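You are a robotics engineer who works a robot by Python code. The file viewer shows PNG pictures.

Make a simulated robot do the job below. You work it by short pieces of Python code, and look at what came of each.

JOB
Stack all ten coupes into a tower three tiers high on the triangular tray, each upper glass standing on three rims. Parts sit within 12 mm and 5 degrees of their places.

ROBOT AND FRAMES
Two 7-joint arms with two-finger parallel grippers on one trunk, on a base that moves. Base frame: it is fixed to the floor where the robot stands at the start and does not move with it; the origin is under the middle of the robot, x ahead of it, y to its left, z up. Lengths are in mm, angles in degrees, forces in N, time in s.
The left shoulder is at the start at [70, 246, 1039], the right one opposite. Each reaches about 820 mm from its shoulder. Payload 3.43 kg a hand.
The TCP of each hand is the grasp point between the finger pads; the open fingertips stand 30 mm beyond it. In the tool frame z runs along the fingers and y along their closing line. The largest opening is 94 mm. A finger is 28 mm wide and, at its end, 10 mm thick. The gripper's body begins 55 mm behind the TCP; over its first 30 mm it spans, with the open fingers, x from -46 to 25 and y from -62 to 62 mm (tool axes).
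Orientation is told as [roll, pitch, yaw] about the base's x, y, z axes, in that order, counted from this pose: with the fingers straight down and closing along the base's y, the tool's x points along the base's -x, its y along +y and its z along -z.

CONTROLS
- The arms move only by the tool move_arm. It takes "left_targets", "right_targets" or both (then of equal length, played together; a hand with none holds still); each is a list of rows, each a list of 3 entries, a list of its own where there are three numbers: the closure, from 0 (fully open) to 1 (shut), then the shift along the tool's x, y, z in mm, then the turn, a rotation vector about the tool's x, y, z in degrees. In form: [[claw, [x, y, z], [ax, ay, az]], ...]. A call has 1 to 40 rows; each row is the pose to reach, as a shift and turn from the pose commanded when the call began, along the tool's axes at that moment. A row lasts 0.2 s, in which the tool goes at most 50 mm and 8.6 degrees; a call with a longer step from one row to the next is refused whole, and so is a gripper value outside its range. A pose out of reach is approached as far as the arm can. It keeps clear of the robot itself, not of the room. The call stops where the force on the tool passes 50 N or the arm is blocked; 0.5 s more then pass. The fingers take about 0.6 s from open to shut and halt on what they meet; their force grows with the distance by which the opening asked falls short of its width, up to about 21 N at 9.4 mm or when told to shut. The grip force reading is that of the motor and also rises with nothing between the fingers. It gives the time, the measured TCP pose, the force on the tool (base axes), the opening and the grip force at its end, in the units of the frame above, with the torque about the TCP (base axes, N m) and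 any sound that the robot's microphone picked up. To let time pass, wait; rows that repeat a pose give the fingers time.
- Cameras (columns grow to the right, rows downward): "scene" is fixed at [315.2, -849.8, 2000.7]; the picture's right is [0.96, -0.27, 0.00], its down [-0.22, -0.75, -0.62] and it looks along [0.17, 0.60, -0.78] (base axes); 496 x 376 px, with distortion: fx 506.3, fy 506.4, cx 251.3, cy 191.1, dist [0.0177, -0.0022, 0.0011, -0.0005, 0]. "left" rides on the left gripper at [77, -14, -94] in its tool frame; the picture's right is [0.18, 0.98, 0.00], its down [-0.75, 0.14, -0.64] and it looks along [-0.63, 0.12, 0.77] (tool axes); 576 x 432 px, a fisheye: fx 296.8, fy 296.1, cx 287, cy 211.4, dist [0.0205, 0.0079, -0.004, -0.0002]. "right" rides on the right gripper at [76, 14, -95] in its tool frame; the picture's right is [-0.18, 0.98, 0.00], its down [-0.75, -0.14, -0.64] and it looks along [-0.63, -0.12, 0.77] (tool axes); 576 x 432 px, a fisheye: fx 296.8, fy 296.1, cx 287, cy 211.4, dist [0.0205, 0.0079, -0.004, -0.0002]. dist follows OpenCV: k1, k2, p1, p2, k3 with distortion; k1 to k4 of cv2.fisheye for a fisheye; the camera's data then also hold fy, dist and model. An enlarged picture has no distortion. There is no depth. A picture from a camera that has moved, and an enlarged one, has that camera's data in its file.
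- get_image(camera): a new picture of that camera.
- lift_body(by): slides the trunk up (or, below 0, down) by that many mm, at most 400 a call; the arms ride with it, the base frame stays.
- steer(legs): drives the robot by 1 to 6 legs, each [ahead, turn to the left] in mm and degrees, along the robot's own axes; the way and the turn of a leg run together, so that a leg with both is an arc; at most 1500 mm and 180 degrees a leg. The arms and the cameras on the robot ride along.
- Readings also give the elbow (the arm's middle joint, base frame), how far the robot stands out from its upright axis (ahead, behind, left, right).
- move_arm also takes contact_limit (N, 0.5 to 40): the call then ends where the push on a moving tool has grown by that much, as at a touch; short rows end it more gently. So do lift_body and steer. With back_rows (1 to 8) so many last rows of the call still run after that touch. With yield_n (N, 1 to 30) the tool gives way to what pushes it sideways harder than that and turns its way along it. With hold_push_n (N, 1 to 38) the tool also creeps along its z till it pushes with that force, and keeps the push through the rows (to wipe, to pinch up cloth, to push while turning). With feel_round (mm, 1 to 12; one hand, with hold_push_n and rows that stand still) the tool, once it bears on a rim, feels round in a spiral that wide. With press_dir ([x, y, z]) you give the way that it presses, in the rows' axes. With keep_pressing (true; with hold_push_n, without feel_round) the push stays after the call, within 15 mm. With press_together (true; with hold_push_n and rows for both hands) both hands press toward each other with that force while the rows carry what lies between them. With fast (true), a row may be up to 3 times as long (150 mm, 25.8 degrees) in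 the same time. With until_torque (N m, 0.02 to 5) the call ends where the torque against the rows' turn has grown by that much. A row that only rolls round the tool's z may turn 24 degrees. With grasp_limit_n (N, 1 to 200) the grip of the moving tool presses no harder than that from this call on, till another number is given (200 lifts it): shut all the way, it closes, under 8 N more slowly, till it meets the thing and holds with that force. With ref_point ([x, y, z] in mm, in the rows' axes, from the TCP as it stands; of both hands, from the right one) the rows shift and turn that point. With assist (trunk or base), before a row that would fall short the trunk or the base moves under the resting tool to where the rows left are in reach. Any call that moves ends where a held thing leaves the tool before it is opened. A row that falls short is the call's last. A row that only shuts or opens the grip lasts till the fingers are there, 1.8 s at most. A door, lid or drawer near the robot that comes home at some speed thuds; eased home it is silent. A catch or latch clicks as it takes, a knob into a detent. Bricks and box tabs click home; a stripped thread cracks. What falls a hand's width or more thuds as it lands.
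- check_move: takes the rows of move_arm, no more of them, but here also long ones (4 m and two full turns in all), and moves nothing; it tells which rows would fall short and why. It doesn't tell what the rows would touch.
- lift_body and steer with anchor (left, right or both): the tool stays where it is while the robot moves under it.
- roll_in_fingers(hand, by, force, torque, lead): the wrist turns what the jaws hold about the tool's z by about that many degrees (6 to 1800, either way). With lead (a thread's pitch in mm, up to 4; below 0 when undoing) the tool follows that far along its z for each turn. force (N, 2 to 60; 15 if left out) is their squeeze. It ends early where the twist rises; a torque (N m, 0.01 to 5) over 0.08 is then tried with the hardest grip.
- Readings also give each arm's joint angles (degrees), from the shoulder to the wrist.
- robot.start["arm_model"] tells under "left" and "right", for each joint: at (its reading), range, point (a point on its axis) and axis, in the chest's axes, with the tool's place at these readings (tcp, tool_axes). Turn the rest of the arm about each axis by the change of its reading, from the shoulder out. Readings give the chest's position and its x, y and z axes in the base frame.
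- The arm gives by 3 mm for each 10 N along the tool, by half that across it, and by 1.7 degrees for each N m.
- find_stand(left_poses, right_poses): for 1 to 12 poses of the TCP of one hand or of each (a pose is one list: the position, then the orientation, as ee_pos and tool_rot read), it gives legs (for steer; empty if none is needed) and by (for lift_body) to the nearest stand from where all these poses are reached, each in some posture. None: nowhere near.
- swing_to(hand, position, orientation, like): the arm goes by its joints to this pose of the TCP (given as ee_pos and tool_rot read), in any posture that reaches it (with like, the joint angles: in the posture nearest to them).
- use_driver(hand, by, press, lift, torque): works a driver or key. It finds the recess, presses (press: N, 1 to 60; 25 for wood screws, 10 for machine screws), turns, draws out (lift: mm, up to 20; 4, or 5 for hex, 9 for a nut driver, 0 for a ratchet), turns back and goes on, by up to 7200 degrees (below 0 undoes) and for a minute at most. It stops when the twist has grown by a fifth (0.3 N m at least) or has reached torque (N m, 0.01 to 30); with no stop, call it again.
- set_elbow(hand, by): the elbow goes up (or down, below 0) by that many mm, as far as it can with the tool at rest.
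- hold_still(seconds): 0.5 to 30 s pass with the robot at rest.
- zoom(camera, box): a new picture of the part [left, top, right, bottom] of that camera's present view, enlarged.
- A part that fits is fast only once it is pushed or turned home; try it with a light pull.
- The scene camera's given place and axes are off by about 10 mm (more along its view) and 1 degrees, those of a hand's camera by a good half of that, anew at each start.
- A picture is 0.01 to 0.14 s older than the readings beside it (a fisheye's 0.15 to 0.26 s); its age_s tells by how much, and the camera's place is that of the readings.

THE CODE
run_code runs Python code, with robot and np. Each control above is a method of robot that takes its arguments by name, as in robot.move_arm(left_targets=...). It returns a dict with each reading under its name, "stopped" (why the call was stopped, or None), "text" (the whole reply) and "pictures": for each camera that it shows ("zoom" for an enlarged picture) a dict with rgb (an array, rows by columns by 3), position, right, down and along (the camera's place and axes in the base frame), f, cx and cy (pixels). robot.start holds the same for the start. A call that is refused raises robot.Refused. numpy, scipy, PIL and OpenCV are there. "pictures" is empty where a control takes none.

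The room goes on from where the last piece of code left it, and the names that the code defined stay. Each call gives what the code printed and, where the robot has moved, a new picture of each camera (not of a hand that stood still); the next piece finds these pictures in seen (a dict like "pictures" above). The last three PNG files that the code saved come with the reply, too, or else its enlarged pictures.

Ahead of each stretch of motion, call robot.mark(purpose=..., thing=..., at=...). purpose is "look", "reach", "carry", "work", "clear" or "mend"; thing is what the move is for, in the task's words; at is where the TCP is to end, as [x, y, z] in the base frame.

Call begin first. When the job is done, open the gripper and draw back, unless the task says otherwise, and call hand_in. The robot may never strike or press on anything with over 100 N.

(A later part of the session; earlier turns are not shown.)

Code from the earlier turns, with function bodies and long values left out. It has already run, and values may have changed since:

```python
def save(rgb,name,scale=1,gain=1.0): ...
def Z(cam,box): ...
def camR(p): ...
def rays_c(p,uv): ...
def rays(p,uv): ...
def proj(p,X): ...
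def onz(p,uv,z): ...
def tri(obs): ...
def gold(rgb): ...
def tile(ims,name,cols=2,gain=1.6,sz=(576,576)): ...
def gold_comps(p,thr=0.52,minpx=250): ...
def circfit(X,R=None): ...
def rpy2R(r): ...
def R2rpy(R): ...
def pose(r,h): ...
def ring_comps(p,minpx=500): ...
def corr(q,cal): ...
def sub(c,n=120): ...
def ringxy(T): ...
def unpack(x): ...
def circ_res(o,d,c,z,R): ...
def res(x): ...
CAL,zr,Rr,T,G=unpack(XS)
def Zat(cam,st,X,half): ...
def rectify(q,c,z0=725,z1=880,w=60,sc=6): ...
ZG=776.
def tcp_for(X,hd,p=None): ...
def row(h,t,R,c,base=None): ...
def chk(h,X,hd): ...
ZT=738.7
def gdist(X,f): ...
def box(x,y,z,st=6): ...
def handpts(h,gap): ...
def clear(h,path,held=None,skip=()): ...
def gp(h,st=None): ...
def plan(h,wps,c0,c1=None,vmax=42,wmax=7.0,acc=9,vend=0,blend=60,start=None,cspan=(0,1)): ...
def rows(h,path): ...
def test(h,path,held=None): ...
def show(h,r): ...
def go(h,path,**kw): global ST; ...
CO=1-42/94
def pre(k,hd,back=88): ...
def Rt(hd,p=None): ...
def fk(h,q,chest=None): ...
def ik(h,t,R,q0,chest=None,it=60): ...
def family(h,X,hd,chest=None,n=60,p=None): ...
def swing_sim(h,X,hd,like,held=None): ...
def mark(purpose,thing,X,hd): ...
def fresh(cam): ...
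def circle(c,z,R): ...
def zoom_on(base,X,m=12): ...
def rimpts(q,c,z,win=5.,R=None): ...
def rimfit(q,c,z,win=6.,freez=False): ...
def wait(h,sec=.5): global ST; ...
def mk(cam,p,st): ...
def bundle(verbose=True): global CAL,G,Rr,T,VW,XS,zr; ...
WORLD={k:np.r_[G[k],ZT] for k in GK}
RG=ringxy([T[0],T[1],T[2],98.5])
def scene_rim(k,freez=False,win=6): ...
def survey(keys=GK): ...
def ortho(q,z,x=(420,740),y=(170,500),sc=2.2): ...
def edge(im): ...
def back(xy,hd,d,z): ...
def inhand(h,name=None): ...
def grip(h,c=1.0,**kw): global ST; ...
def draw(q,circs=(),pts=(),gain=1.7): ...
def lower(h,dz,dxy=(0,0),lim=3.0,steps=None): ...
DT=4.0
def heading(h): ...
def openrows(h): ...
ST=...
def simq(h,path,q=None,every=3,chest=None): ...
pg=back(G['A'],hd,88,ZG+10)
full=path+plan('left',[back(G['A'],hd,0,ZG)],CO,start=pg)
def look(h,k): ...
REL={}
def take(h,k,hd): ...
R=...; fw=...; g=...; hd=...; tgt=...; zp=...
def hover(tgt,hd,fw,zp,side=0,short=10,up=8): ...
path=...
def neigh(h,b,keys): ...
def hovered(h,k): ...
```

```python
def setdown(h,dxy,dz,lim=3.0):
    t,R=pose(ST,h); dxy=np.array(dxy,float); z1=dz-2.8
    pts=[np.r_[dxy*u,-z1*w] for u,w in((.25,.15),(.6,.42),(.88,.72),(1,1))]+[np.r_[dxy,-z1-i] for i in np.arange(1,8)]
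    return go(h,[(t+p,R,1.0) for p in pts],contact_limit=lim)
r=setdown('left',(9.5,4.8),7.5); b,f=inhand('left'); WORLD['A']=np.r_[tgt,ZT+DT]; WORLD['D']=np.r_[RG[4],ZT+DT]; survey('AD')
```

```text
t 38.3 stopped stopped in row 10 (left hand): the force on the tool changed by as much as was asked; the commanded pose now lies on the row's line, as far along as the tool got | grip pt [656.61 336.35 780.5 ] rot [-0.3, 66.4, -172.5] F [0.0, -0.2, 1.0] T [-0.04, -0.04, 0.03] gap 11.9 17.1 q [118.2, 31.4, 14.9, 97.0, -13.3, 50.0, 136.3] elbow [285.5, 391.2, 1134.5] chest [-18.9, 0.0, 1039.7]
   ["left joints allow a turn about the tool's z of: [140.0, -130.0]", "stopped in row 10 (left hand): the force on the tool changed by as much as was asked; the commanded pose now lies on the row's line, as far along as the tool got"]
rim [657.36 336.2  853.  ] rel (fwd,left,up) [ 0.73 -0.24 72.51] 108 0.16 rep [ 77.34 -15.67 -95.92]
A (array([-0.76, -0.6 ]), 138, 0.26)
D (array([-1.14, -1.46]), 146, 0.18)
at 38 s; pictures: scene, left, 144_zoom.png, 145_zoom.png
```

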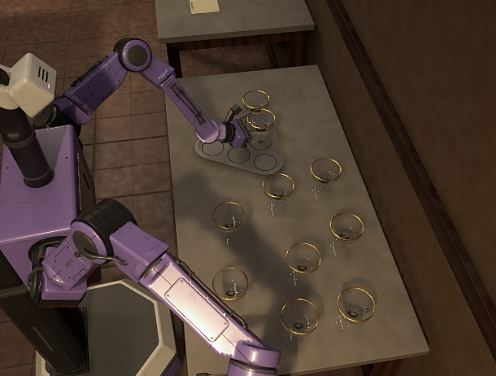

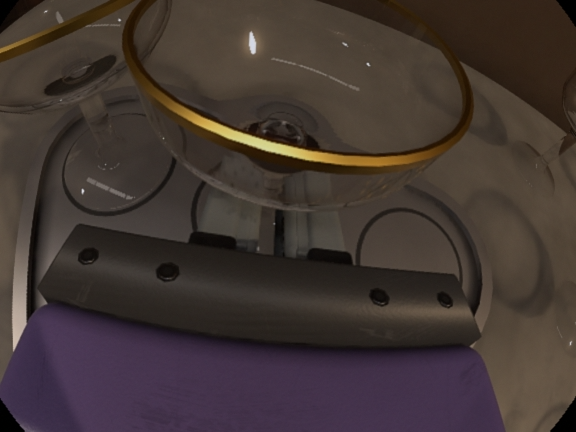

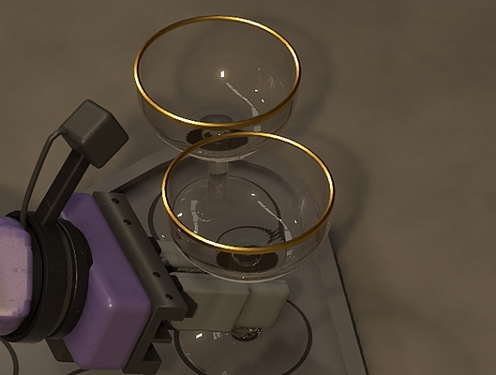

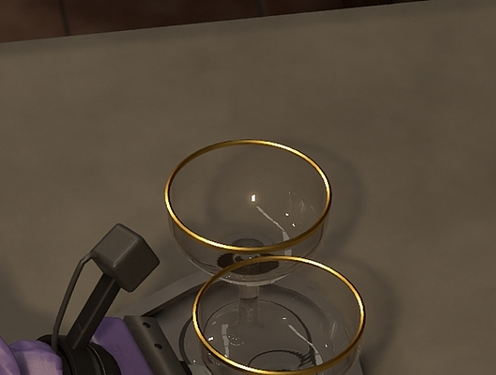

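```python
g,R=gp('left'); h0=8; hd=-22; pg=back(WORLD['C'],hd,88,ZG+10)
path=openrows('left')+plan('left',[back(g,h0,115,g[2]+14),back(WORLD['C'],hd,125,ZG+18),pg],CO,vmax=32,wmax=6,acc=6,blend=[55,40])
full=path+plan('left',[back(WORLD['C'],hd,0,ZG)],CO,start=pg)
print(clear('left',path[2:]))
def run_split(h,path,n,m1,m2):
    pass
if test('left',full):
    mark('reach','third coupe',[*G['C'],ZG],hd); go('left',path); print(pg[0]); survey('ADC')
```

```text
{'fing_z': (23.0, 'table', 0), 'fing': (10.1, 'A', 0), 'body_z': (27.6, 'table', 0), 'body': (13.3, 'A', 0), 'wrist_z': (47.9, 'table', 0), 'wrist': (37.9, 'A', 0)}
28 rows {'fing_z': (18.0, 'table', 27), 'fing': (3.0, 'A', 0), 'body_z': (23.3, 'table', 27), 'body': (9.7, 'A', 1), 'wrist_z': (43.9, 'table', 27), 'wrist': (30.9, 'B', 27)}
every row is in reach
t 43.3 stopped None | grip pt [552.75  81.36 787.34] rot [0.0, 65.7, 158.2] F [1.3, 0.4, -0.1] T [-0.02, 0.0, -0.02] gap 41.9 0.0 q [118.8, 17.6, 26.6, 116.3, -22.8, 59.8, 130.1] elbow [305.7, 321.3, 1152.3] chest [-19.4, -0.1, 1039.9]
   ["left joints allow a turn about the tool's z of: [80.0, -160.0]"]
[552.11  82.54 786.  ]
A (array([-0.98, -0.49]), 149, 0.25)
D (array([-1.15, -1.46]), 146, 0.18)
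C (array([-0.08,  0.07]), 149, 0.13)
at 43 s; pictures: scene, left, 149_zoom.png, 150_zoom.png, 151_zoom.png
```

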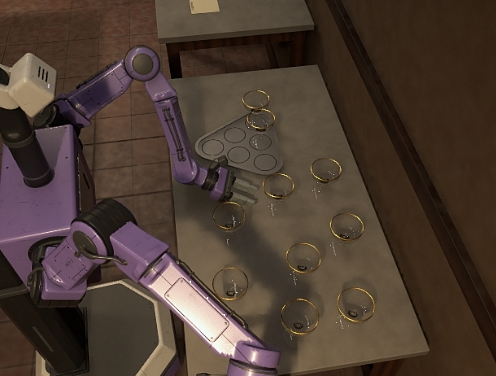

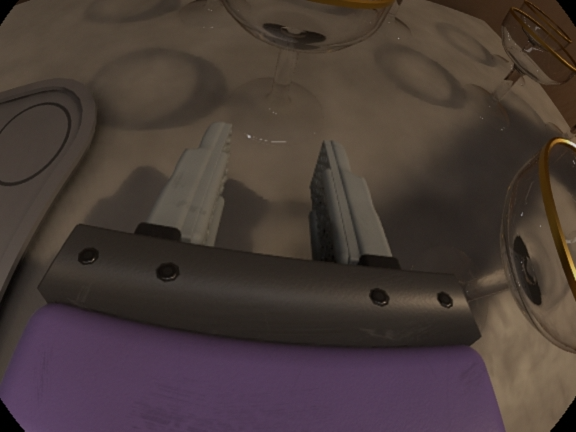

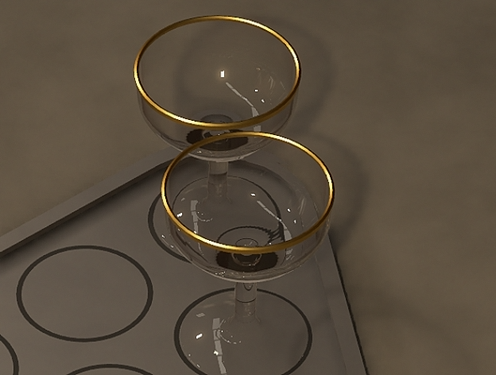

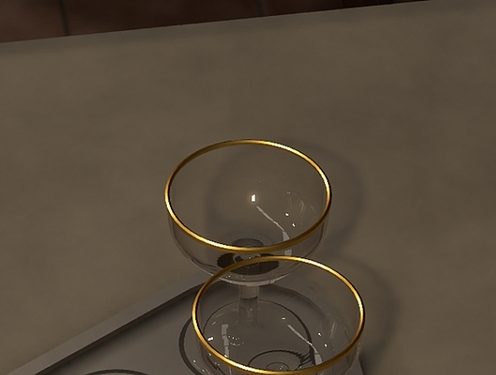

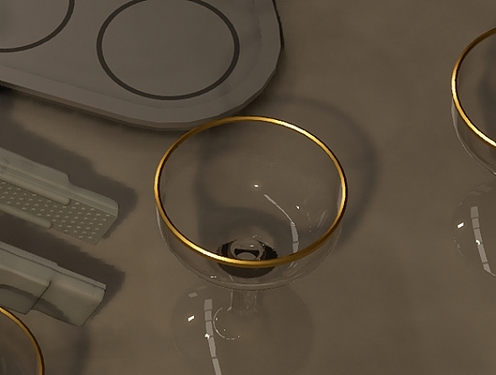

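```python
def carry(h,k,name,tgt,hd,zrim,mids,side=0,lift=45,blend=None,short=10,app=(35,30),run=True):
    g,R=gp(h); fw,up=REL[h]; zp=zrim-up
    wps=[(g+[0,0,lift],R)]+[(np.array(p,float),Rt(a)) for p,a in mids]+[hover(tgt,hd,fw,zp,side*2.5,*app),hover(tgt,hd,fw,zp,side,short)]
    path=plan(h,wps,1.0,vmax=36,wmax=6,acc=6,blend=blend or [30]+[120]*len(mids)+[30])
    if test(h,path,k) and run:
        c=clear(h,path,k)
        if min(c[n][0] for n in('fing','body','wrist','held'))<6: print('TOO CLOSE'); return None
        mark('carry',name,[*tgt,zp],hd); r=go(h,path); print('target',tgt,zrim); return hovered(h,k)
    return path
if take('left','C',hd):
    out=carry('left','C','third coupe',RG[5],10,zr+DT,[((520,280,825),-3)])
save(seen['scene']['rgb'][:8,:8],'a.png')
```

```text
9 rows {'fing_z': (18.0, 'table', 8), 'fing': (9.4, 'C', 8), 'body_z': (23.3, 'table', 8), 'body': (9.8, 'C', 8), 'wrist_z': (43.9, 'table', 8), 'wrist': (30.9, 'B', 7)}
every row is in reach
t 45.5 stopped None | grip pt [633.4   50.27 775.75] rot [-0.1, 66.2, 158.2] F [-0.1, -0.9, 1.0] T [0.0, 0.01, -0.01] gap 41.9 0.0 q [110.7, 11.2, 30.7, 95.5, -16.7, 47.2, 133.5] elbow [328.1, 289.6, 1115.5] chest [-19.7, -0.6, 1039.3]
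   ["left joints allow a turn about the tool's z of: [80.0, -160.0]"]
rim [635.41  48.41 849.49] rel (fwd,left,up) [ 2.55 -0.99 73.74] 104 0.16 rep [ 77.28 -14.91 -95.6 ]
t 47.1 stopped None | grip pt [633.88  49.87 775.71] rot [-0.2, 66.0, 158.1] F [-0.3, 0.2, 0.4] T [0.02, 0.0, -0.01] gap 12.0 15.4 q [110.8, 11.2, 30.7, 95.4, -16.4, 47.0, 133.4] elbow [328.1, 289.6, 1115.5] chest [-19.5, -0.5, 1039.2]
   ['left_mean force: [-0.03, 0.08, 0.03]', 'right_mean force: [-0.11, -0.21, 0.1]', "left joints allow a turn about the tool's z of: [80.0, -160.0]"]
rim [634.91  49.29 849.98] rel (fwd,left,up) [ 1.17 -0.17 74.27] 106 0.16 rep [ 76.89 -14.67 -95.23]
20 rows {'fing_z': (21.7, 'table', 0), 'fing': (52.6, 'A', 19), 'body_z': (26.9, 'table', 0), 'body': (20.0, 'B', 1), 'wrist_z': (47.6, 'table', 0), 'wrist': (30.0, 'B', 1), 'held_z': (3.7, 'table', 0), 'held': (14.7, 'A', 19)}
every row is in reach
t 51.4 stopped None | grip pt [565.41 392.13 785.41] rot [0.1, 66.0, -170.3] F [0.2, 1.1, -1.2] T [0.02, 0.0, 0.03] gap 12.0 15.3 q [131.0, 44.8, 2.5, 114.6, -26.2, 57.2, 134.3] elbow [224.3, 446.6, 1150.9] chest [-18.1, 0.0, 1039.7]
   ["left joints allow a turn about the tool's z of: [160.0, -70.0]"]
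target [575.52 392.98] 853.1631210619481
rim [566.53 392.32 859.87] rel (fwd,left,up) [ 1.14  0.   74.46] 96 0.18 rep [ 76.37 -15.14 -95.02]
scene (array([565.34, 390.16, 859.87]), 144)
at 51 s; pictures: scene, left, a.png
```

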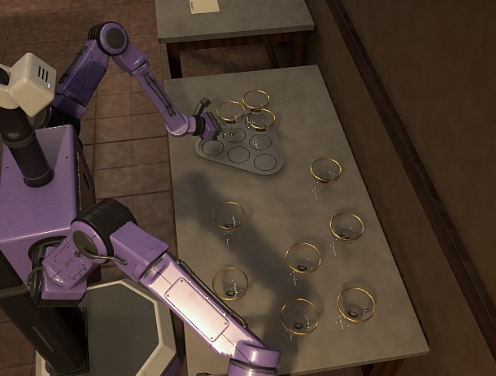

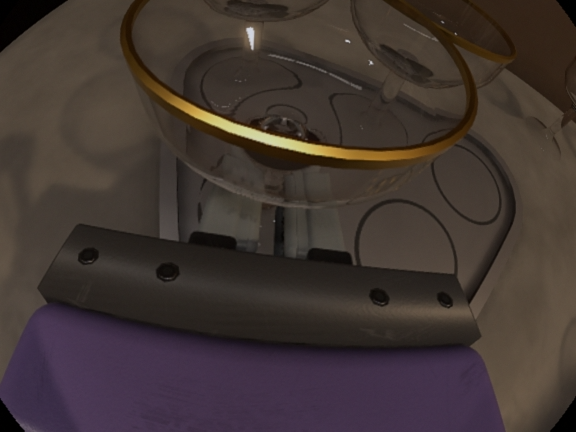

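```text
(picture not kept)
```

```python
def place(h,k,tgt,zrim,f,bias=(0,0)):
    r=setdown(h,np.array(tgt)+bias-f[:2],f[2]-zrim); b,f2=inhand(h); WORLD[k]=np.r_[tgt,zrim-zr+ZT]; survey(k)
    ok=bool(r['stopped']) and f2 is not None and abs(f2[2]-zrim)<2.5 and np.linalg.norm(f2[:2]-tgt)<4
    print('placed ok',ok); return ok
def overview(box=[180,60,320,166]):
    save(Z('scene',box)['rgb'],'a.png',2,1.7)
def leave(h,k_old,nm_old,k,nm,hd,mids=(),blend=None,backd=115,run=True,vmax=34):
    g,R=gp(h); h0=heading(h); pg=back(WORLD[k],hd,88,ZG+10)
    path=plan(h,[back(g,h0,backd,g[2]+14)]+[(np.array(p,float),Rt(a)) for p,a in mids]+[back(WORLD[k],hd,130,ZG+18),pg],CO,vmax=vmax,wmax=6,acc=6,blend=blend or [55]+[100]*len(mids)+[40])
    full=path+plan(h,[back(WORLD[k],hd,0,ZG)],CO,start=pg); c=clear(h,full)
    if test(h,full) and run and min(c[n][0] for n in('fing','body','wrist'))>5:
        mark('clear',nm_old,g,h0); grip(h,CO)
        mark('reach',nm,[*WORLD[k][:2],ZG],hd); go(h,path); print(pg[0]); return True
    return False
if place('left','C',RG[5],zr+DT,out[1],(-.3,.3)):
    hd=-12; leave('left','C','third coupe','E','fourth coupe',hd,[((520,215,800),-5)])
survey('ADCE'); overview([180,80,360,216])
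```

```text
t 53.7 stopped stopped in row 9 (left hand): the force on the tool changed by as much as was asked; the commanded pose now lies on the row's line, as far along as the tool got | grip pt [574.22 393.13 778.63] rot [0.1, 66.1, -170.3] F [-0.4, 0.1, 0.1] T [0.09, -0.04, 0.01] gap 12.0 15.7 q [128.3, 44.5, 4.4, 111.9, -26.1, 56.5, 134.9] elbow [234.2, 448.7, 1147.1] chest [-18.3, -0.1, 1039.6]
   ["left joints allow a turn about the tool's z of: [160.0, -70.0]", "stopped in row 9 (left hand): the force on the tool changed by as much as was asked; the commanded pose now lies on the row's line, as far along as the tool got"]
rim [575.23 393.29 853.08] rel (fwd,left,up) [ 1.02 -0.01 74.45] 93 0.15 rep [ 76.73 -14.45 -94.43]
C (array([-0.73, -0.84]), 155, 0.23)
placed ok True
29 rows {'fing_z': (18.0, 'table', 28), 'fing': (9.4, 'E', 28), 'body_z': (23.3, 'table', 28), 'body': (9.8, 'E', 28), 'wrist_z': (43.9, 'table', 28), 'wrist': (33.9, 'E', 28)}
every row is in reach
t 54.3 stopped None | grip pt [573.31 393.51 778.58] rot [1.1, 65.9, -169.3] F [-0.1, -1.0, 0.2] T [0.03, 0.0, -0.03] gap 41.8 0.1 q [128.5, 44.9, 4.3, 112.0, -26.2, 56.0, 135.2] elbow [230.0, 447.2, 1145.6] chest [-18.3, -0.1, 1039.7]
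   ['left_mean force: [0.16, 0.42, 0.16]', 'right_mean force: [0.2, -0.06, -0.23]', "left joints allow a turn about the tool's z of: [160.0, -70.0]"]
t 59.2 stopped None | grip pt [708.04  93.32 785.43] rot [-0.7, 66.1, 167.6] F [-0.1, -0.2, -0.2] T [0.02, -0.02, -0.03] gap 41.8 0.1 q [105.6, 12.2, 34.4, 80.2, -2.7, 40.5, 125.1] elbow [332.1, 291.9, 1093.3] chest [-18.2, -0.3, 1039.4]
   ["left joints allow a turn about the tool's z of: [100.0, -150.0]"]
[705.94  94.15 786.  ]
A (array([-0.99, -0.48]), 143, 0.26)
D (array([-1.15, -1.46]), 146, 0.17)
C (array([-0.96, -0.97]), 156, 0.25)
E (array([-0.06, -0.01]), 164, 0.11)
at 59 s; pictures: scene, left, a.png
```

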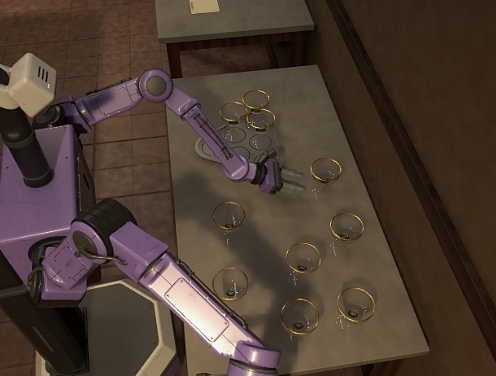

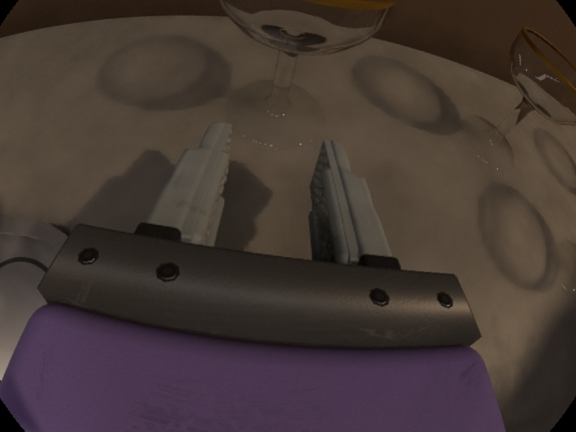

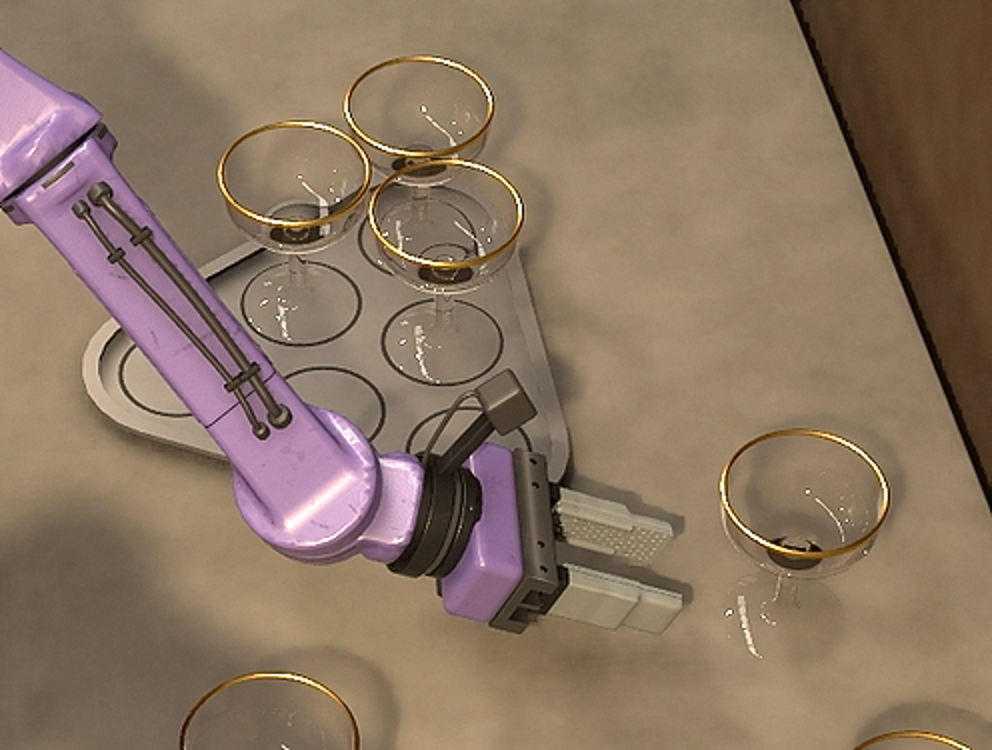

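```python
if take('left','E',hd):
    out=carry('left','E','fourth coupe',RG[2],3,zr+DT,[],side=-9,short=2,app=(0,36))
overview([180,80,360,216])
```

```text
9 rows {'fing_z': (18.0, 'table', 8), 'fing': (9.4, 'E', 8), 'body_z': (23.3, 'table', 8), 'body': (9.8, 'E', 8), 'wrist_z': (43.9, 'table', 8), 'wrist': (33.9, 'E', 8)}
every row is in reach
t 61.3 stopped None | grip pt [789.9   76.78 775.71] rot [0.6, 66.0, 168.4] F [-0.6, -0.5, -1.0] T [0.04, 0.02, 0.01] gap 41.8 0.0 q [91.9, 1.2, 35.5, 44.7, 11.8, 19.3, 122.4] elbow [340.1, 234.9, 1026.0] chest [-18.1, -0.4, 1039.4]
   ["left joints allow a turn about the tool's z of: [360.0, -150.0]"]
rim [795.02  75.81 848.1 ] rel (fwd,left,up) [ 5.21  0.13 72.39] 104 0.15 rep [ 79.05 -14.66 -94.52]
NOT GRIPPING
at 61 s; pictures: scene, left, a.png
```

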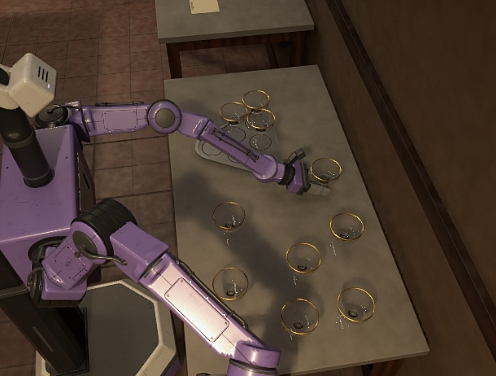

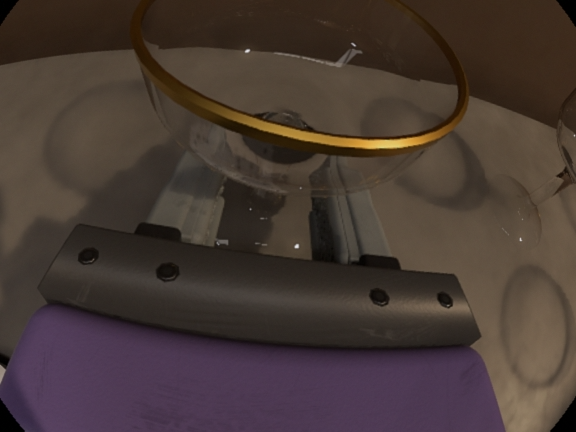

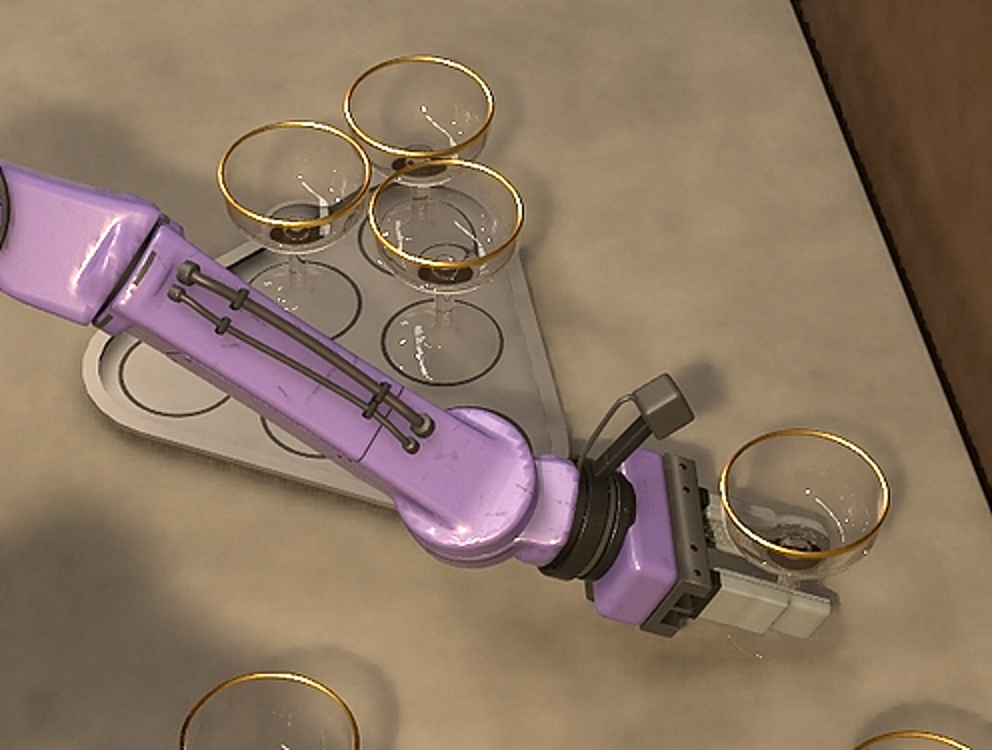

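```python
def close_on(h,f,hd):
    g,R=gp(h); t,_=pose(ST,h); d=np.r_[(f-g)[:2],0]
    if np.linalg.norm(d)>2.5:
        d*=.85; go(h,[(t+d*.6,R,.66),(t+d,R,.76),(t+d,R,1.0)],grasp_limit_n=16)
    else: grip(h,1.0,grasp_limit_n=16)
    b,f=inhand(h); g,R=gp(h); a=np.radians(hd)
    REL[h]=((f-g)[:2]@[np.cos(a),np.sin(a)],f[2]-g[2]); return 10<ST[h+'_finger_gap']<14 and ST[h+'_grip_force']>12
def take(h,k,hd):
    path=plan(h,[back(WORLD[k],hd,0,ZG)],CO,vmax=18,wmax=3,acc=5)
    if not test(h,path): return False
    r=go(h,path); b,f=inhand(h)
    if r['stopped'] or f is None or np.linalg.norm(f[:2]-gp(h)[0][:2])>7: print('NOT GRIPPING'); return False
    return close_on(h,f,hd)
if close_on('left',inhand('left')[1],hd):
    out=carry('left','E','fourth coupe',RG[2],3,zr+DT,[],side=-9,short=2,app=(0,36))
overview([180,80,360,216])
```

```text
rim [795.03  75.79 848.08] rel (fwd,left,up) [ 5.23  0.12 72.37] 104 0.14 rep [ 79.05 -14.66 -94.52]
t 63.2 stopped None | grip pt [794.48  75.29 776.46] rot [0.5, 65.8, 168.3] F [-0.5, 0.0, -0.3] T [0.0, 0.0, 0.0] gap 15.7 12.6 q [91.1, 0.0, 34.7, 42.0, 14.4, 17.6, 121.6] elbow [339.8, 230.4, 1022.6] chest [-17.9, -0.2, 1039.4]
   ["left joints allow a turn about the tool's z of: [360.0, -150.0]"]
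rim [791.82  75.9  849.81] rel (fwd,left,up) [-2.73  0.03 73.35] 111 0.12 rep [ 75.93 -14.42 -94.14]
at 63 s; pictures: scene, left, a.png
```

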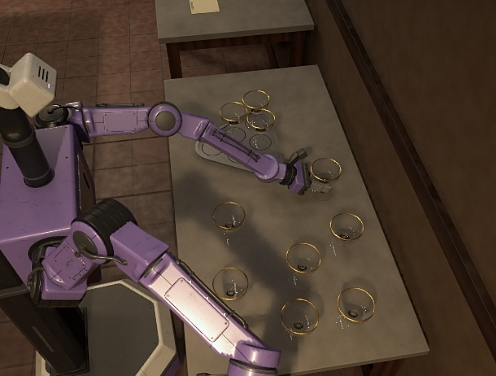

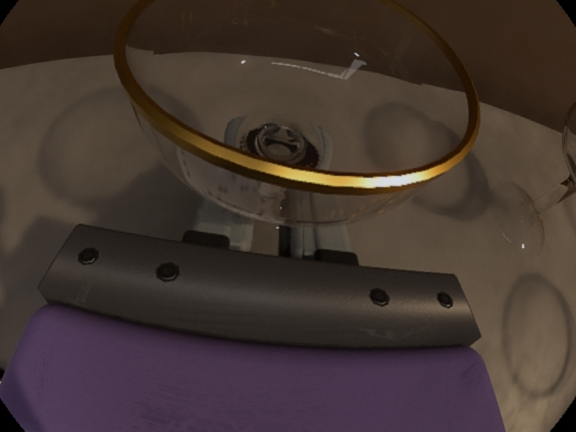

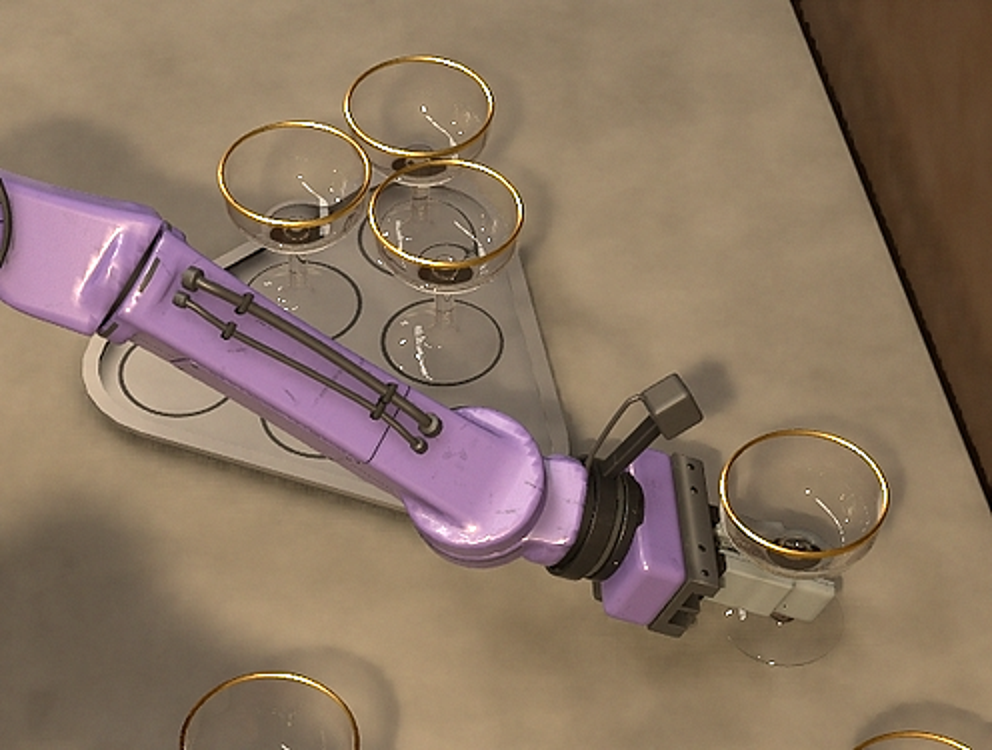

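```python
grip('left',1.0,grasp_limit_n=16); b,f=inhand('left'); survey('E')
```

```text
t 63.6 stopped None | grip pt [794.88  75.31 776.36] rot [0.4, 65.8, 168.3] F [0.6, 0.5, -0.5] T [0.01, -0.03, 0.01] gap 15.7 13.1 q [91.0, -0.1, 34.7, 41.7, 14.4, 17.4, 121.6] elbow [343.7, 228.6, 1017.9] chest [-18.0, -0.2, 1039.4]
   ['left_mean force: [0.38, -0.1, -0.23]', 'right_mean force: [-0.42, 0.01, 0.12]', "left joints allow a turn about the tool's z of: [360.0, -150.0]"]
rim [792.23  75.9  849.71] rel (fwd,left,up) [-2.72  0.01 73.34] 112 0.13 rep [ 75.89 -14.56 -94.21]
E (array([ 0.13, -0.05]), 166, 0.12)
at 64 s; pictures: scene, 187_zoom.png
```

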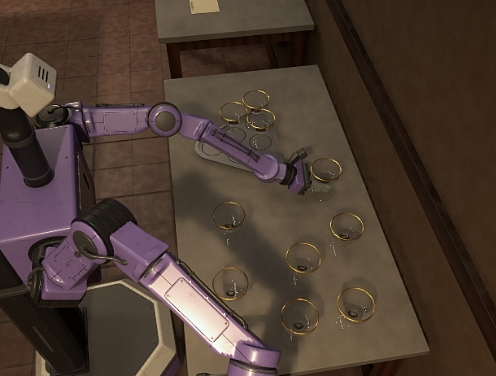

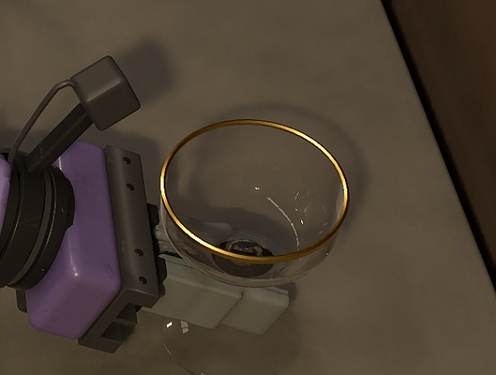

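```python
t,R=pose(ST,'left'); a=np.radians(hd); d=-4.8*np.array([np.cos(a),np.sin(a),0])
robot.mark(purpose='mend',thing='fourth coupe, stem too deep in the fingers',at=(t+d).round(1).tolist())
grip('left',.72)
go('left',[(t+d*.6,R,.72),(t+d,R,.72)])
grip('left',1.0,grasp_limit_n=16); b,f=inhand('left'); survey('E')
```

```text
t 64.2 stopped None | grip pt [795.69  74.32 775.88] rot [0.2, 65.9, 168.1] F [-0.5, 0.0, -0.4] T [0.02, -0.01, 0.02] gap 26.7 0.0 q [91.1, -0.2, 34.6, 41.6, 14.7, 17.4, 121.4] elbow [340.1, 226.7, 1020.5] chest [-18.2, -0.3, 1039.4]
   ['left_mean force: [0.26, -0.24, -0.38]', 'right_mean force: [0.16, 0.2, -0.29]', "left joints allow a turn about the tool's z of: [360.0, -150.0]"]
t 65.0 stopped None | grip pt [789.89  76.72 777.28] rot [0.2, 65.9, 168.1] F [0.9, -0.1, 0.1] T [0.02, 0.0, 0.04] gap 26.7 0.0 q [92.3, 1.5, 35.6, 45.6, 11.8, 19.6, 122.1] elbow [342.9, 238.8, 1025.3] chest [-18.2, -0.3, 1039.4]
   ["left joints allow a turn about the tool's z of: [360.0, -150.0]"]
t 66.0 stopped None | grip pt [790.1   76.52 777.38] rot [0.1, 65.9, 168.0] F [-1.3, 1.1, -0.4] T [0.06, -0.01, 0.03] gap 12.0 14.7 q [92.3, 1.4, 35.5, 45.3, 12.1, 19.5, 121.9] elbow [339.8, 233.7, 1027.2] chest [-18.3, -0.2, 1039.4]
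   ['left_mean force: [-0.11, 0.01, 0.26]', 'right_mean force: [0.25, -0.13, 0.15]', "left joints allow a turn about the tool's z of: [360.0, -150.0]"]
rim [792.88  75.85 849.45] rel (fwd,left,up) [ 2.87 -0.07 72.07] 107 0.15 rep [ 76.26 -15.77 -94.29]
E (array([0.14, 0.39]), 162, 0.11)
at 66 s; pictures: scene, left, 193_zoom.png
```

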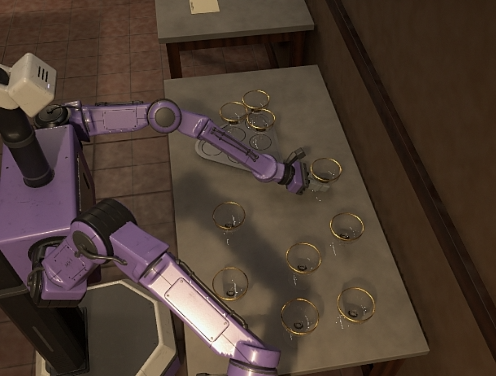

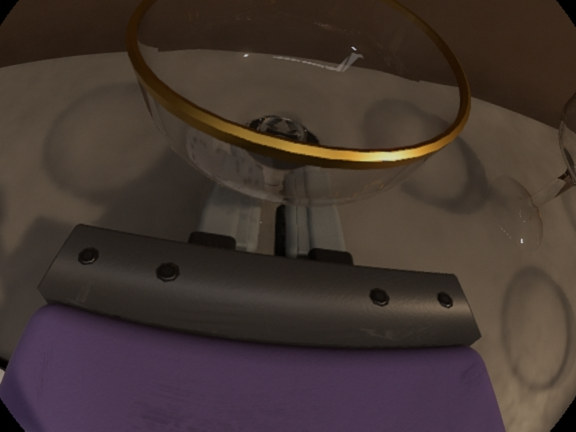

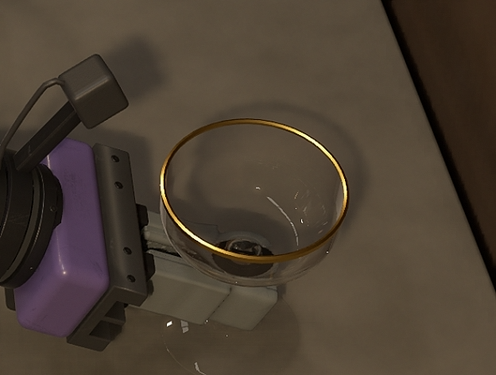

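```python
def setrel(h,f):
    g,R=gp(h); a=np.radians(heading(h)); REL[h]=((f-g)[:2]@[np.cos(a),np.sin(a)],f[2]-g[2]); return 10<ST[h+'_finger_gap']<13.2 and ST[h+'_grip_force']>12
def take(h,k,hd):
    path=plan(h,[back(WORLD[k],hd,2.5,ZG)],CO,vmax=18,wmax=3,acc=5)
    if not test(h,path): return False
    r=go(h,path); b,f=inhand(h)
    if r['stopped'] or f is None: return False
    a=np.radians(hd); d=(f-gp(h)[0])[:2]; fw,lt=d@[np.cos(a),np.sin(a)],d@[-np.sin(a),np.cos(a)]
    if not(1<fw<9 and abs(lt)<3.5): print('NOT GRIPPING'); return False
    grip(h,1.0,grasp_limit_n=16); return setrel(h,inhand(h)[1])
if setrel('left',f):
    out=carry('left','E','fourth coupe',RG[2],3,zr+DT,[],side=-9,short=2,app=(0,36))
overview([180,80,360,216])
```

```text
15 rows {'fing_z': (23.2, 'table', 0), 'fing': (51.4, 'A', 12), 'body_z': (28.6, 'table', 0), 'body': (38.7, 'A', 14), 'wrist_z': (49.3, 'table', 0), 'wrist': (83.5, 'C', 14), 'held_z': (5.2, 'table', 0), 'held': (16.3, 'A', 14)}
every row is in reach
t 69.4 stopped None | grip pt [644.15 228.74 789.06] rot [0.3, 65.8, -176.8] F [-0.5, 0.2, -2.0] T [0.01, -0.01, 0.03] gap 12.0 14.5 q [117.3, 24.1, 22.8, 101.9, -6.9, 56.5, 128.2] elbow [302.0, 354.5, 1138.7] chest [-18.0, -0.1, 1039.2]
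   ["left joints allow a turn about the tool's z of: [110.0, -140.0]"]
target [648.06 238.56] 853.1631210619481
rim [647.19 228.87 861.22] rel (fwd,left,up) [ 3.04 -0.02 72.16] 102 0.15 rep [ 75.95 -15.63 -95.05]
scene (array([646.24, 228.09, 861.22]), 150)
at 69 s; pictures: scene, left, a.png
```

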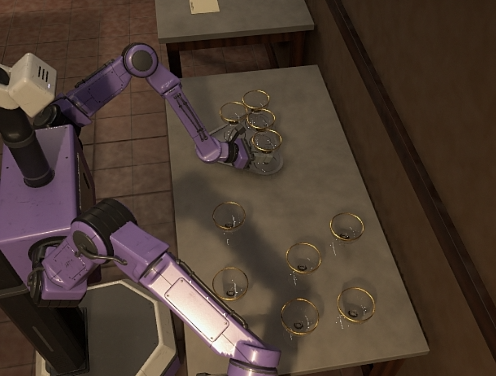

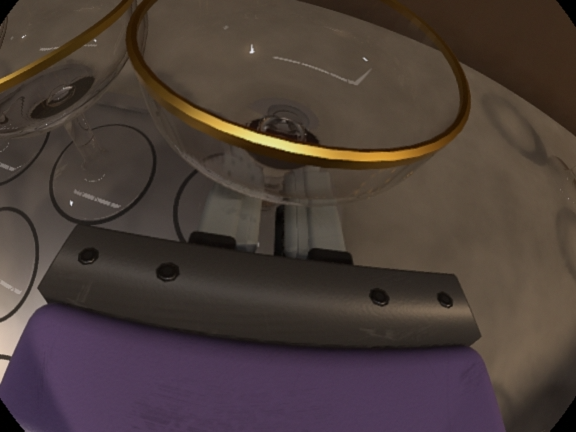

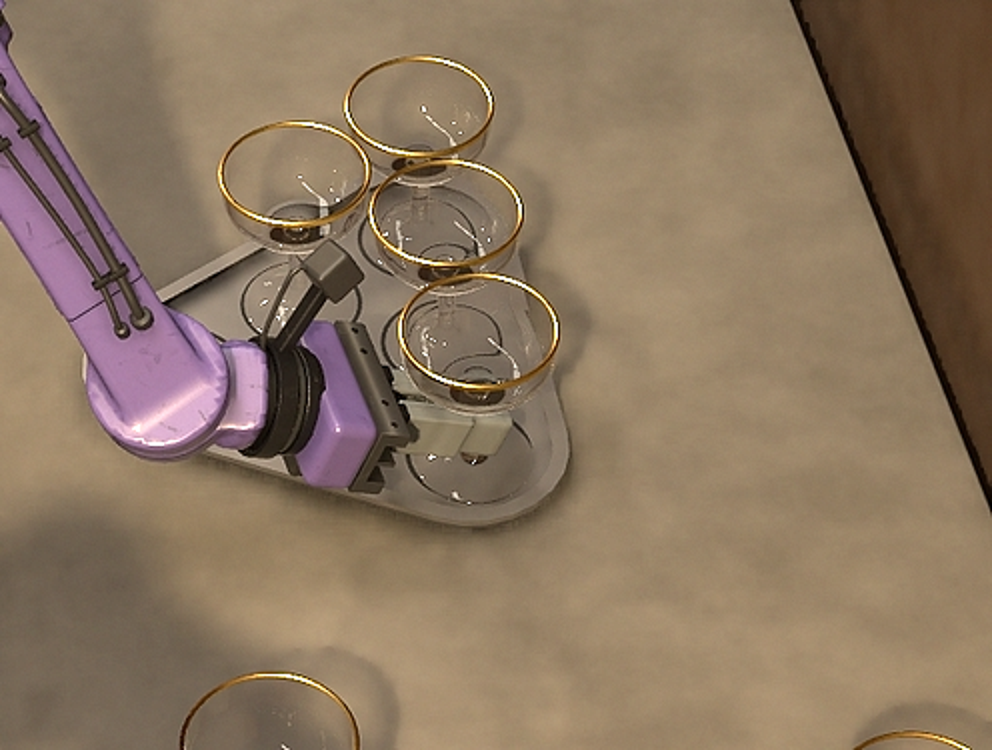

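```python
def setdown(h,dxy,dz,lim=3.0):
    t,R=pose(ST,h); dxy=np.array(dxy,float); z1=dz-2.8
    pts=[np.r_[dxy*u,-z1*w] for u,w in((.35,0),(.72,.3),(.95,.68),(1,1))]+[np.r_[dxy,-z1-i] for i in np.arange(1,9)]
    return go(h,[(t+p,R,1.0) for p in pts],contact_limit=lim)
def traycheck():
    q=mk('scene',Z('scene',[190,105,290,180]),ST)
    for c in ring_comps(q,300)[0]:
        f,e=circfit(onz(corr(q,CAL),c,T[4]))
        if abs(f[2]-37.4)<1 and e<1.3:
            i=int(np.argmin(np.linalg.norm(ringxy(T)-f[:2],axis=1))); print('ring',i,f[:2]-ringxy(T)[i])
ok=place('left','E',RG[2],zr+DT,out[1],(0,-.3)); traycheck()
for hd in(-33,-40):
    leave('left','E','fourth coupe','B','fifth coupe',hd,[],run=False,blend=[55,70])
overview([180,80,360,216])
```

```text
t 71.7 stopped stopped in row 9 (left hand): the force on the tool changed by as much as was asked; the commanded pose now lies on the row's line, as far along as the tool got | grip pt [645.06 237.89 781.48] rot [0.0, 65.9, -176.9] F [0.3, -0.7, 0.2] T [0.03, 0.01, 0.0] gap 12.0 14.2 q [116.1, 25.3, 22.5, 101.1, -8.7, 56.1, 128.8] elbow [303.7, 361.5, 1133.1] chest [-18.3, -0.1, 1039.2]
   ["left joints allow a turn about the tool's z of: [110.0, -130.0]", "stopped in row 9 (left hand): the force on the tool changed by as much as was asked; the commanded pose now lies on the row's line, as far along as the tool got"]
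rim [647.97 237.91 853.61] rel (fwd,left,up) [ 2.91 -0.14 72.12] 106 0.17 rep [ 76.08 -16.19 -94.18]
E (array([-1.18, -0.37]), 151, 0.21)
placed ok True
ring 2 [0.06 0.23]
ring 0 [-15.91 -28.95]
27 rows {'fing_z': (18.0, 'table', 26), 'fing': (9.4, 'B', 26), 'body_z': (23.3, 'table', 26), 'body': (9.8, 'B', 26), 'wrist_z': (43.9, 'table', 26), 'wrist': (33.9, 'B', 26)}
left hand would fall short: row 14, 15, 16 (row 14: joint 4 at its end (1 is at the shoulder); short by 18.0 mm and 3.0 degrees; another posture of the arm reaches the last pose; with assist the robot looks for a place from which the rows are in reach)
28 rows {'fing_z': (18.0, 'table', 27), 'fing': (9.4, 'B', 27), 'body_z': (23.3, 'table', 27), 'body': (9.8, 'B', 27), 'wrist_z': (43.9, 'table', 27), 'wrist': (33.9, 'B', 27)}
left hand would fall short: row 16 (row 16: joint 4 at its end (1 is at the shoulder); short by 16.0 mm and 3.0 degrees; another posture of the arm reaches the last pose; with assist the robot looks for a place from which the rows are in reach)
at 72 s; pictures: scene, left, a.png
```

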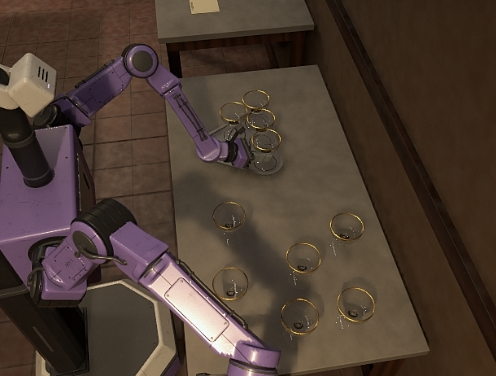

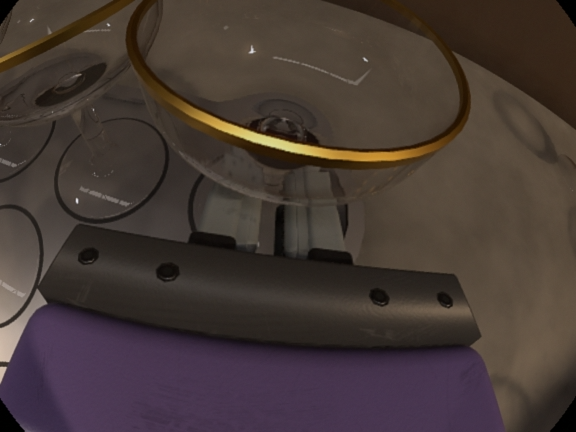

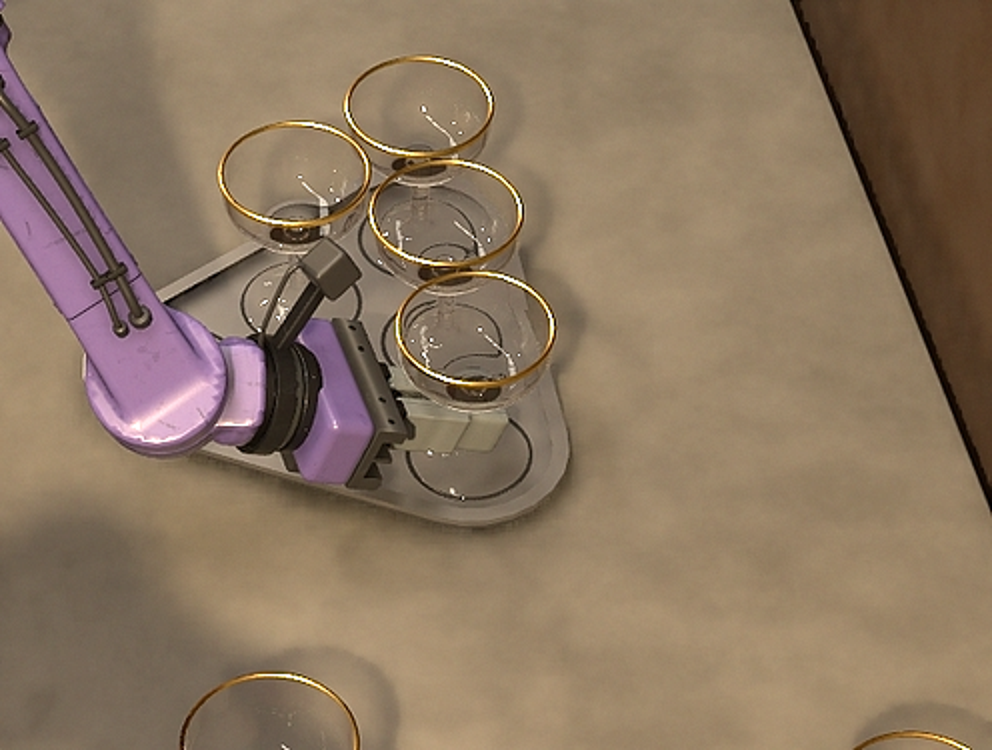

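```python
def leave(h,k_old,nm_old,k,nm,hd,mids=(),blend=None,backd=115,run=True,vmax=34,far=130,farz=18,backz=14):
    g,R=gp(h); h0=heading(h); pg=back(WORLD[k],hd,88,ZG+10)
    path=plan(h,[back(g,h0,backd,g[2]+backz)]+[(np.array(p,float),Rt(a)) for p,a in mids]+([back(WORLD[k],hd,far,ZG+farz)] if far else [])+[pg],CO,vmax=vmax,wmax=6,acc=6,blend=blend or [55]+[100]*len(mids)+[40])
    full=path+plan(h,[back(WORLD[k],hd,0,ZG)],CO,start=pg); c=clear(h,full)
    if test(h,full) and run and min(c[n][0] for n in('fing','body','wrist'))>5:
        mark('clear',nm_old,g,h0); grip(h,CO)
        mark('reach',nm,[*WORLD[k][:2],ZG],hd); go(h,path); print(pg[0]); return True
    return False
hd=-38; ok=leave('left','E','fourth coupe','B','fifth coupe',hd,[],far=0)
survey('ADCEB'); overview([160,80,360,231])
```

```text
27 rows {'fing_z': (18.0, 'table', 26), 'fing': (9.4, 'B', 26), 'body_z': (23.3, 'table', 26), 'body': (9.8, 'B', 26), 'wrist_z': (43.9, 'table', 26), 'wrist': (33.9, 'B', 26)}
every row is in reach
t 72.2 stopped None | grip pt [644.16 238.49 780.78] rot [0.0, 65.9, -176.9] F [0.0, 0.0, -0.1] T [-0.01, 0.01, 0.01] gap 42.1 0.1 q [116.1, 25.2, 22.5, 101.1, -8.6, 56.3, 128.8] elbow [299.2, 357.4, 1132.7] chest [-18.2, -0.2, 1039.2]
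   ['left_mean force: [-0.34, 0.2, 0.4]', 'right_mean force: [-0.06, 0.02, 0.23]', "left joints allow a turn about the tool's z of: [110.0, -130.0]"]
t 76.6 stopped None | grip pt [397.26  35.11 787.18] rot [0.0, 65.9, 141.9] F [-0.8, -0.4, 0.6] T [0.04, 0.01, -0.02] gap 42.1 0.0 q [119.7, 16.1, 25.8, 138.7, -39.8, 76.8, 121.4] elbow [305.6, 312.8, 1157.0] chest [-18.2, -0.2, 1039.7]
   ["left joints allow a turn about the tool's z of: [80.0, -170.0]"]
[397.91  32.32 786.  ]
A (array([-0.99, -0.47]), 142, 0.23)
D (array([-1.15, -1.46]), 144, 0.17)
C (array([-0.94, -0.99]), 154, 0.25)
E (array([-1.22, -0.43]), 144, 0.23)
B (array([-0.04,  0.07]), 168, 0.09)
at 77 s; pictures: scene, left, a.png
```

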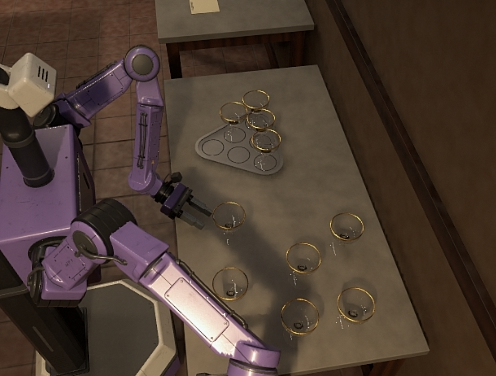

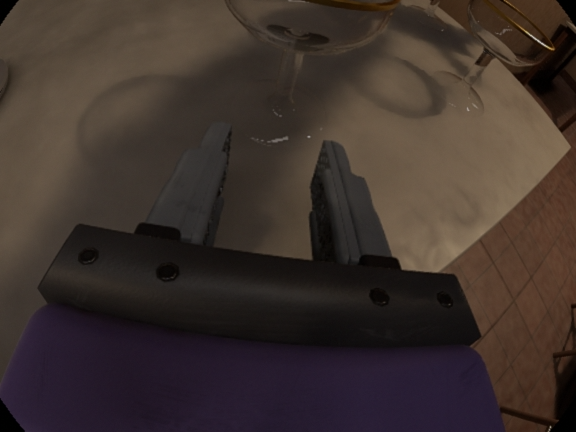

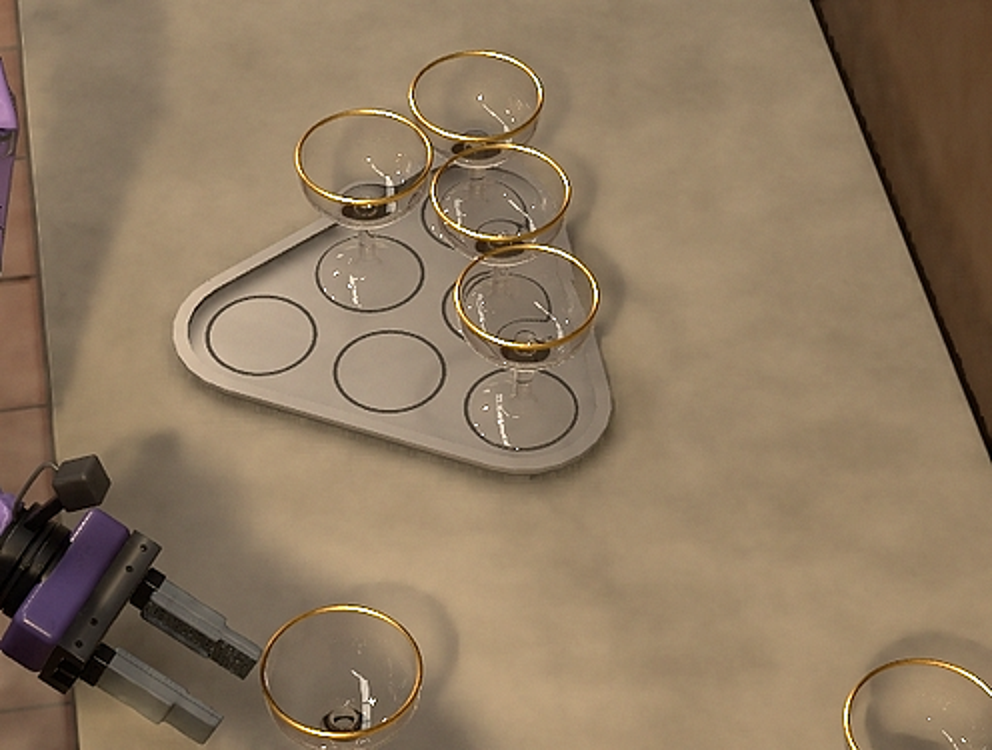

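```python
if take('left','B',hd):
    out=carry('left','B','fifth coupe',RG[1],14,zr+DT,[((495,240,823),4)],side=-1.6,short=8,app=(28,38))
overview([160,80,360,231])
```

```text
9 rows {'fing_z': (18.0, 'table', 8), 'fing': (10.5, 'B', 8), 'body_z': (23.3, 'table', 8), 'body': (12.2, 'B', 8), 'wrist_z': (43.9, 'table', 8), 'wrist': (36.4, 'B', 8)}
every row is in reach
t 78.7 stopped None | grip pt [465.47 -22.27 776.18] rot [0.0, 65.9, 142.0] F [0.6, -0.2, -0.6] T [0.01, -0.04, 0.01] gap 42.1 0.0 q [115.0, 9.2, 32.8, 121.7, -29.2, 64.7, 126.0] elbow [325.1, 276.5, 1141.1] chest [-18.2, -0.2, 1039.8]
   ["left joints allow a turn about the tool's z of: [60.0, -180.0]"]
rim [469.74 -24.84 849.86] rel (fwd,left,up) [ 4.94  0.6  73.67] 100 0.17 rep [ 75.22 -14.8  -95.11]
t 80.2 stopped None | grip pt [465.27 -22.57 775.88] rot [0.0, 65.9, 142.0] F [0.1, -0.4, 0.9] T [-0.01, -0.04, 0.0] gap 12.3 16.1 q [115.0, 9.2, 32.8, 121.7, -29.2, 64.7, 126.0] elbow [324.5, 277.3, 1137.8] chest [-18.2, -0.3, 1039.8]
   ['left_mean force: [0.05, -0.06, 0.35]', 'right_mean force: [-0.12, -0.16, 0.11]', "left joints allow a turn about the tool's z of: [60.0, -180.0]"]
rim [466.16 -23.32 849.98] rel (fwd,left,up) [ 1.16 -0.05 74.1 ] 101 0.15 rep [ 75.29 -14.88 -95.21]
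22 rows {'fing_z': (21.6, 'table', 0), 'fing': (47.4, 'C', 19), 'body_z': (27.1, 'table', 0), 'body': (54.3, 'C', 21), 'wrist_z': (47.7, 'table', 0), 'wrist': (98.6, 'C', 21), 'held_z': (3.6, 'table', 0), 'held': (11.4, 'C', 21)}
every row is in reach
t 85.0 stopped None | grip pt [560.   292.13 785.56] rot [0.6, 65.8, -165.6] F [0.8, -0.7, -1.5] T [0.0, 0.0, -0.02] gap 12.4 15.2 q [124.3, 29.5, 14.6, 119.2, -10.8, 74.2, 127.7] elbow [279.7, 380.3, 1159.4] chest [-18.0, 0.0, 1039.4]
   ["left joints allow a turn about the tool's z of: [110.0, -90.0]"]
target [567.21 294.83] 853.1631210619481
rim [561.15 292.68 859.9 ] rel (fwd,left,up) [ 1.25  0.26 74.34] 88 0.2 rep [ 76.56 -14.49 -94.5 ]
scene (array([559.88, 291.09, 859.9 ]), 135)
at 85 s; pictures: scene, left, a.png
```

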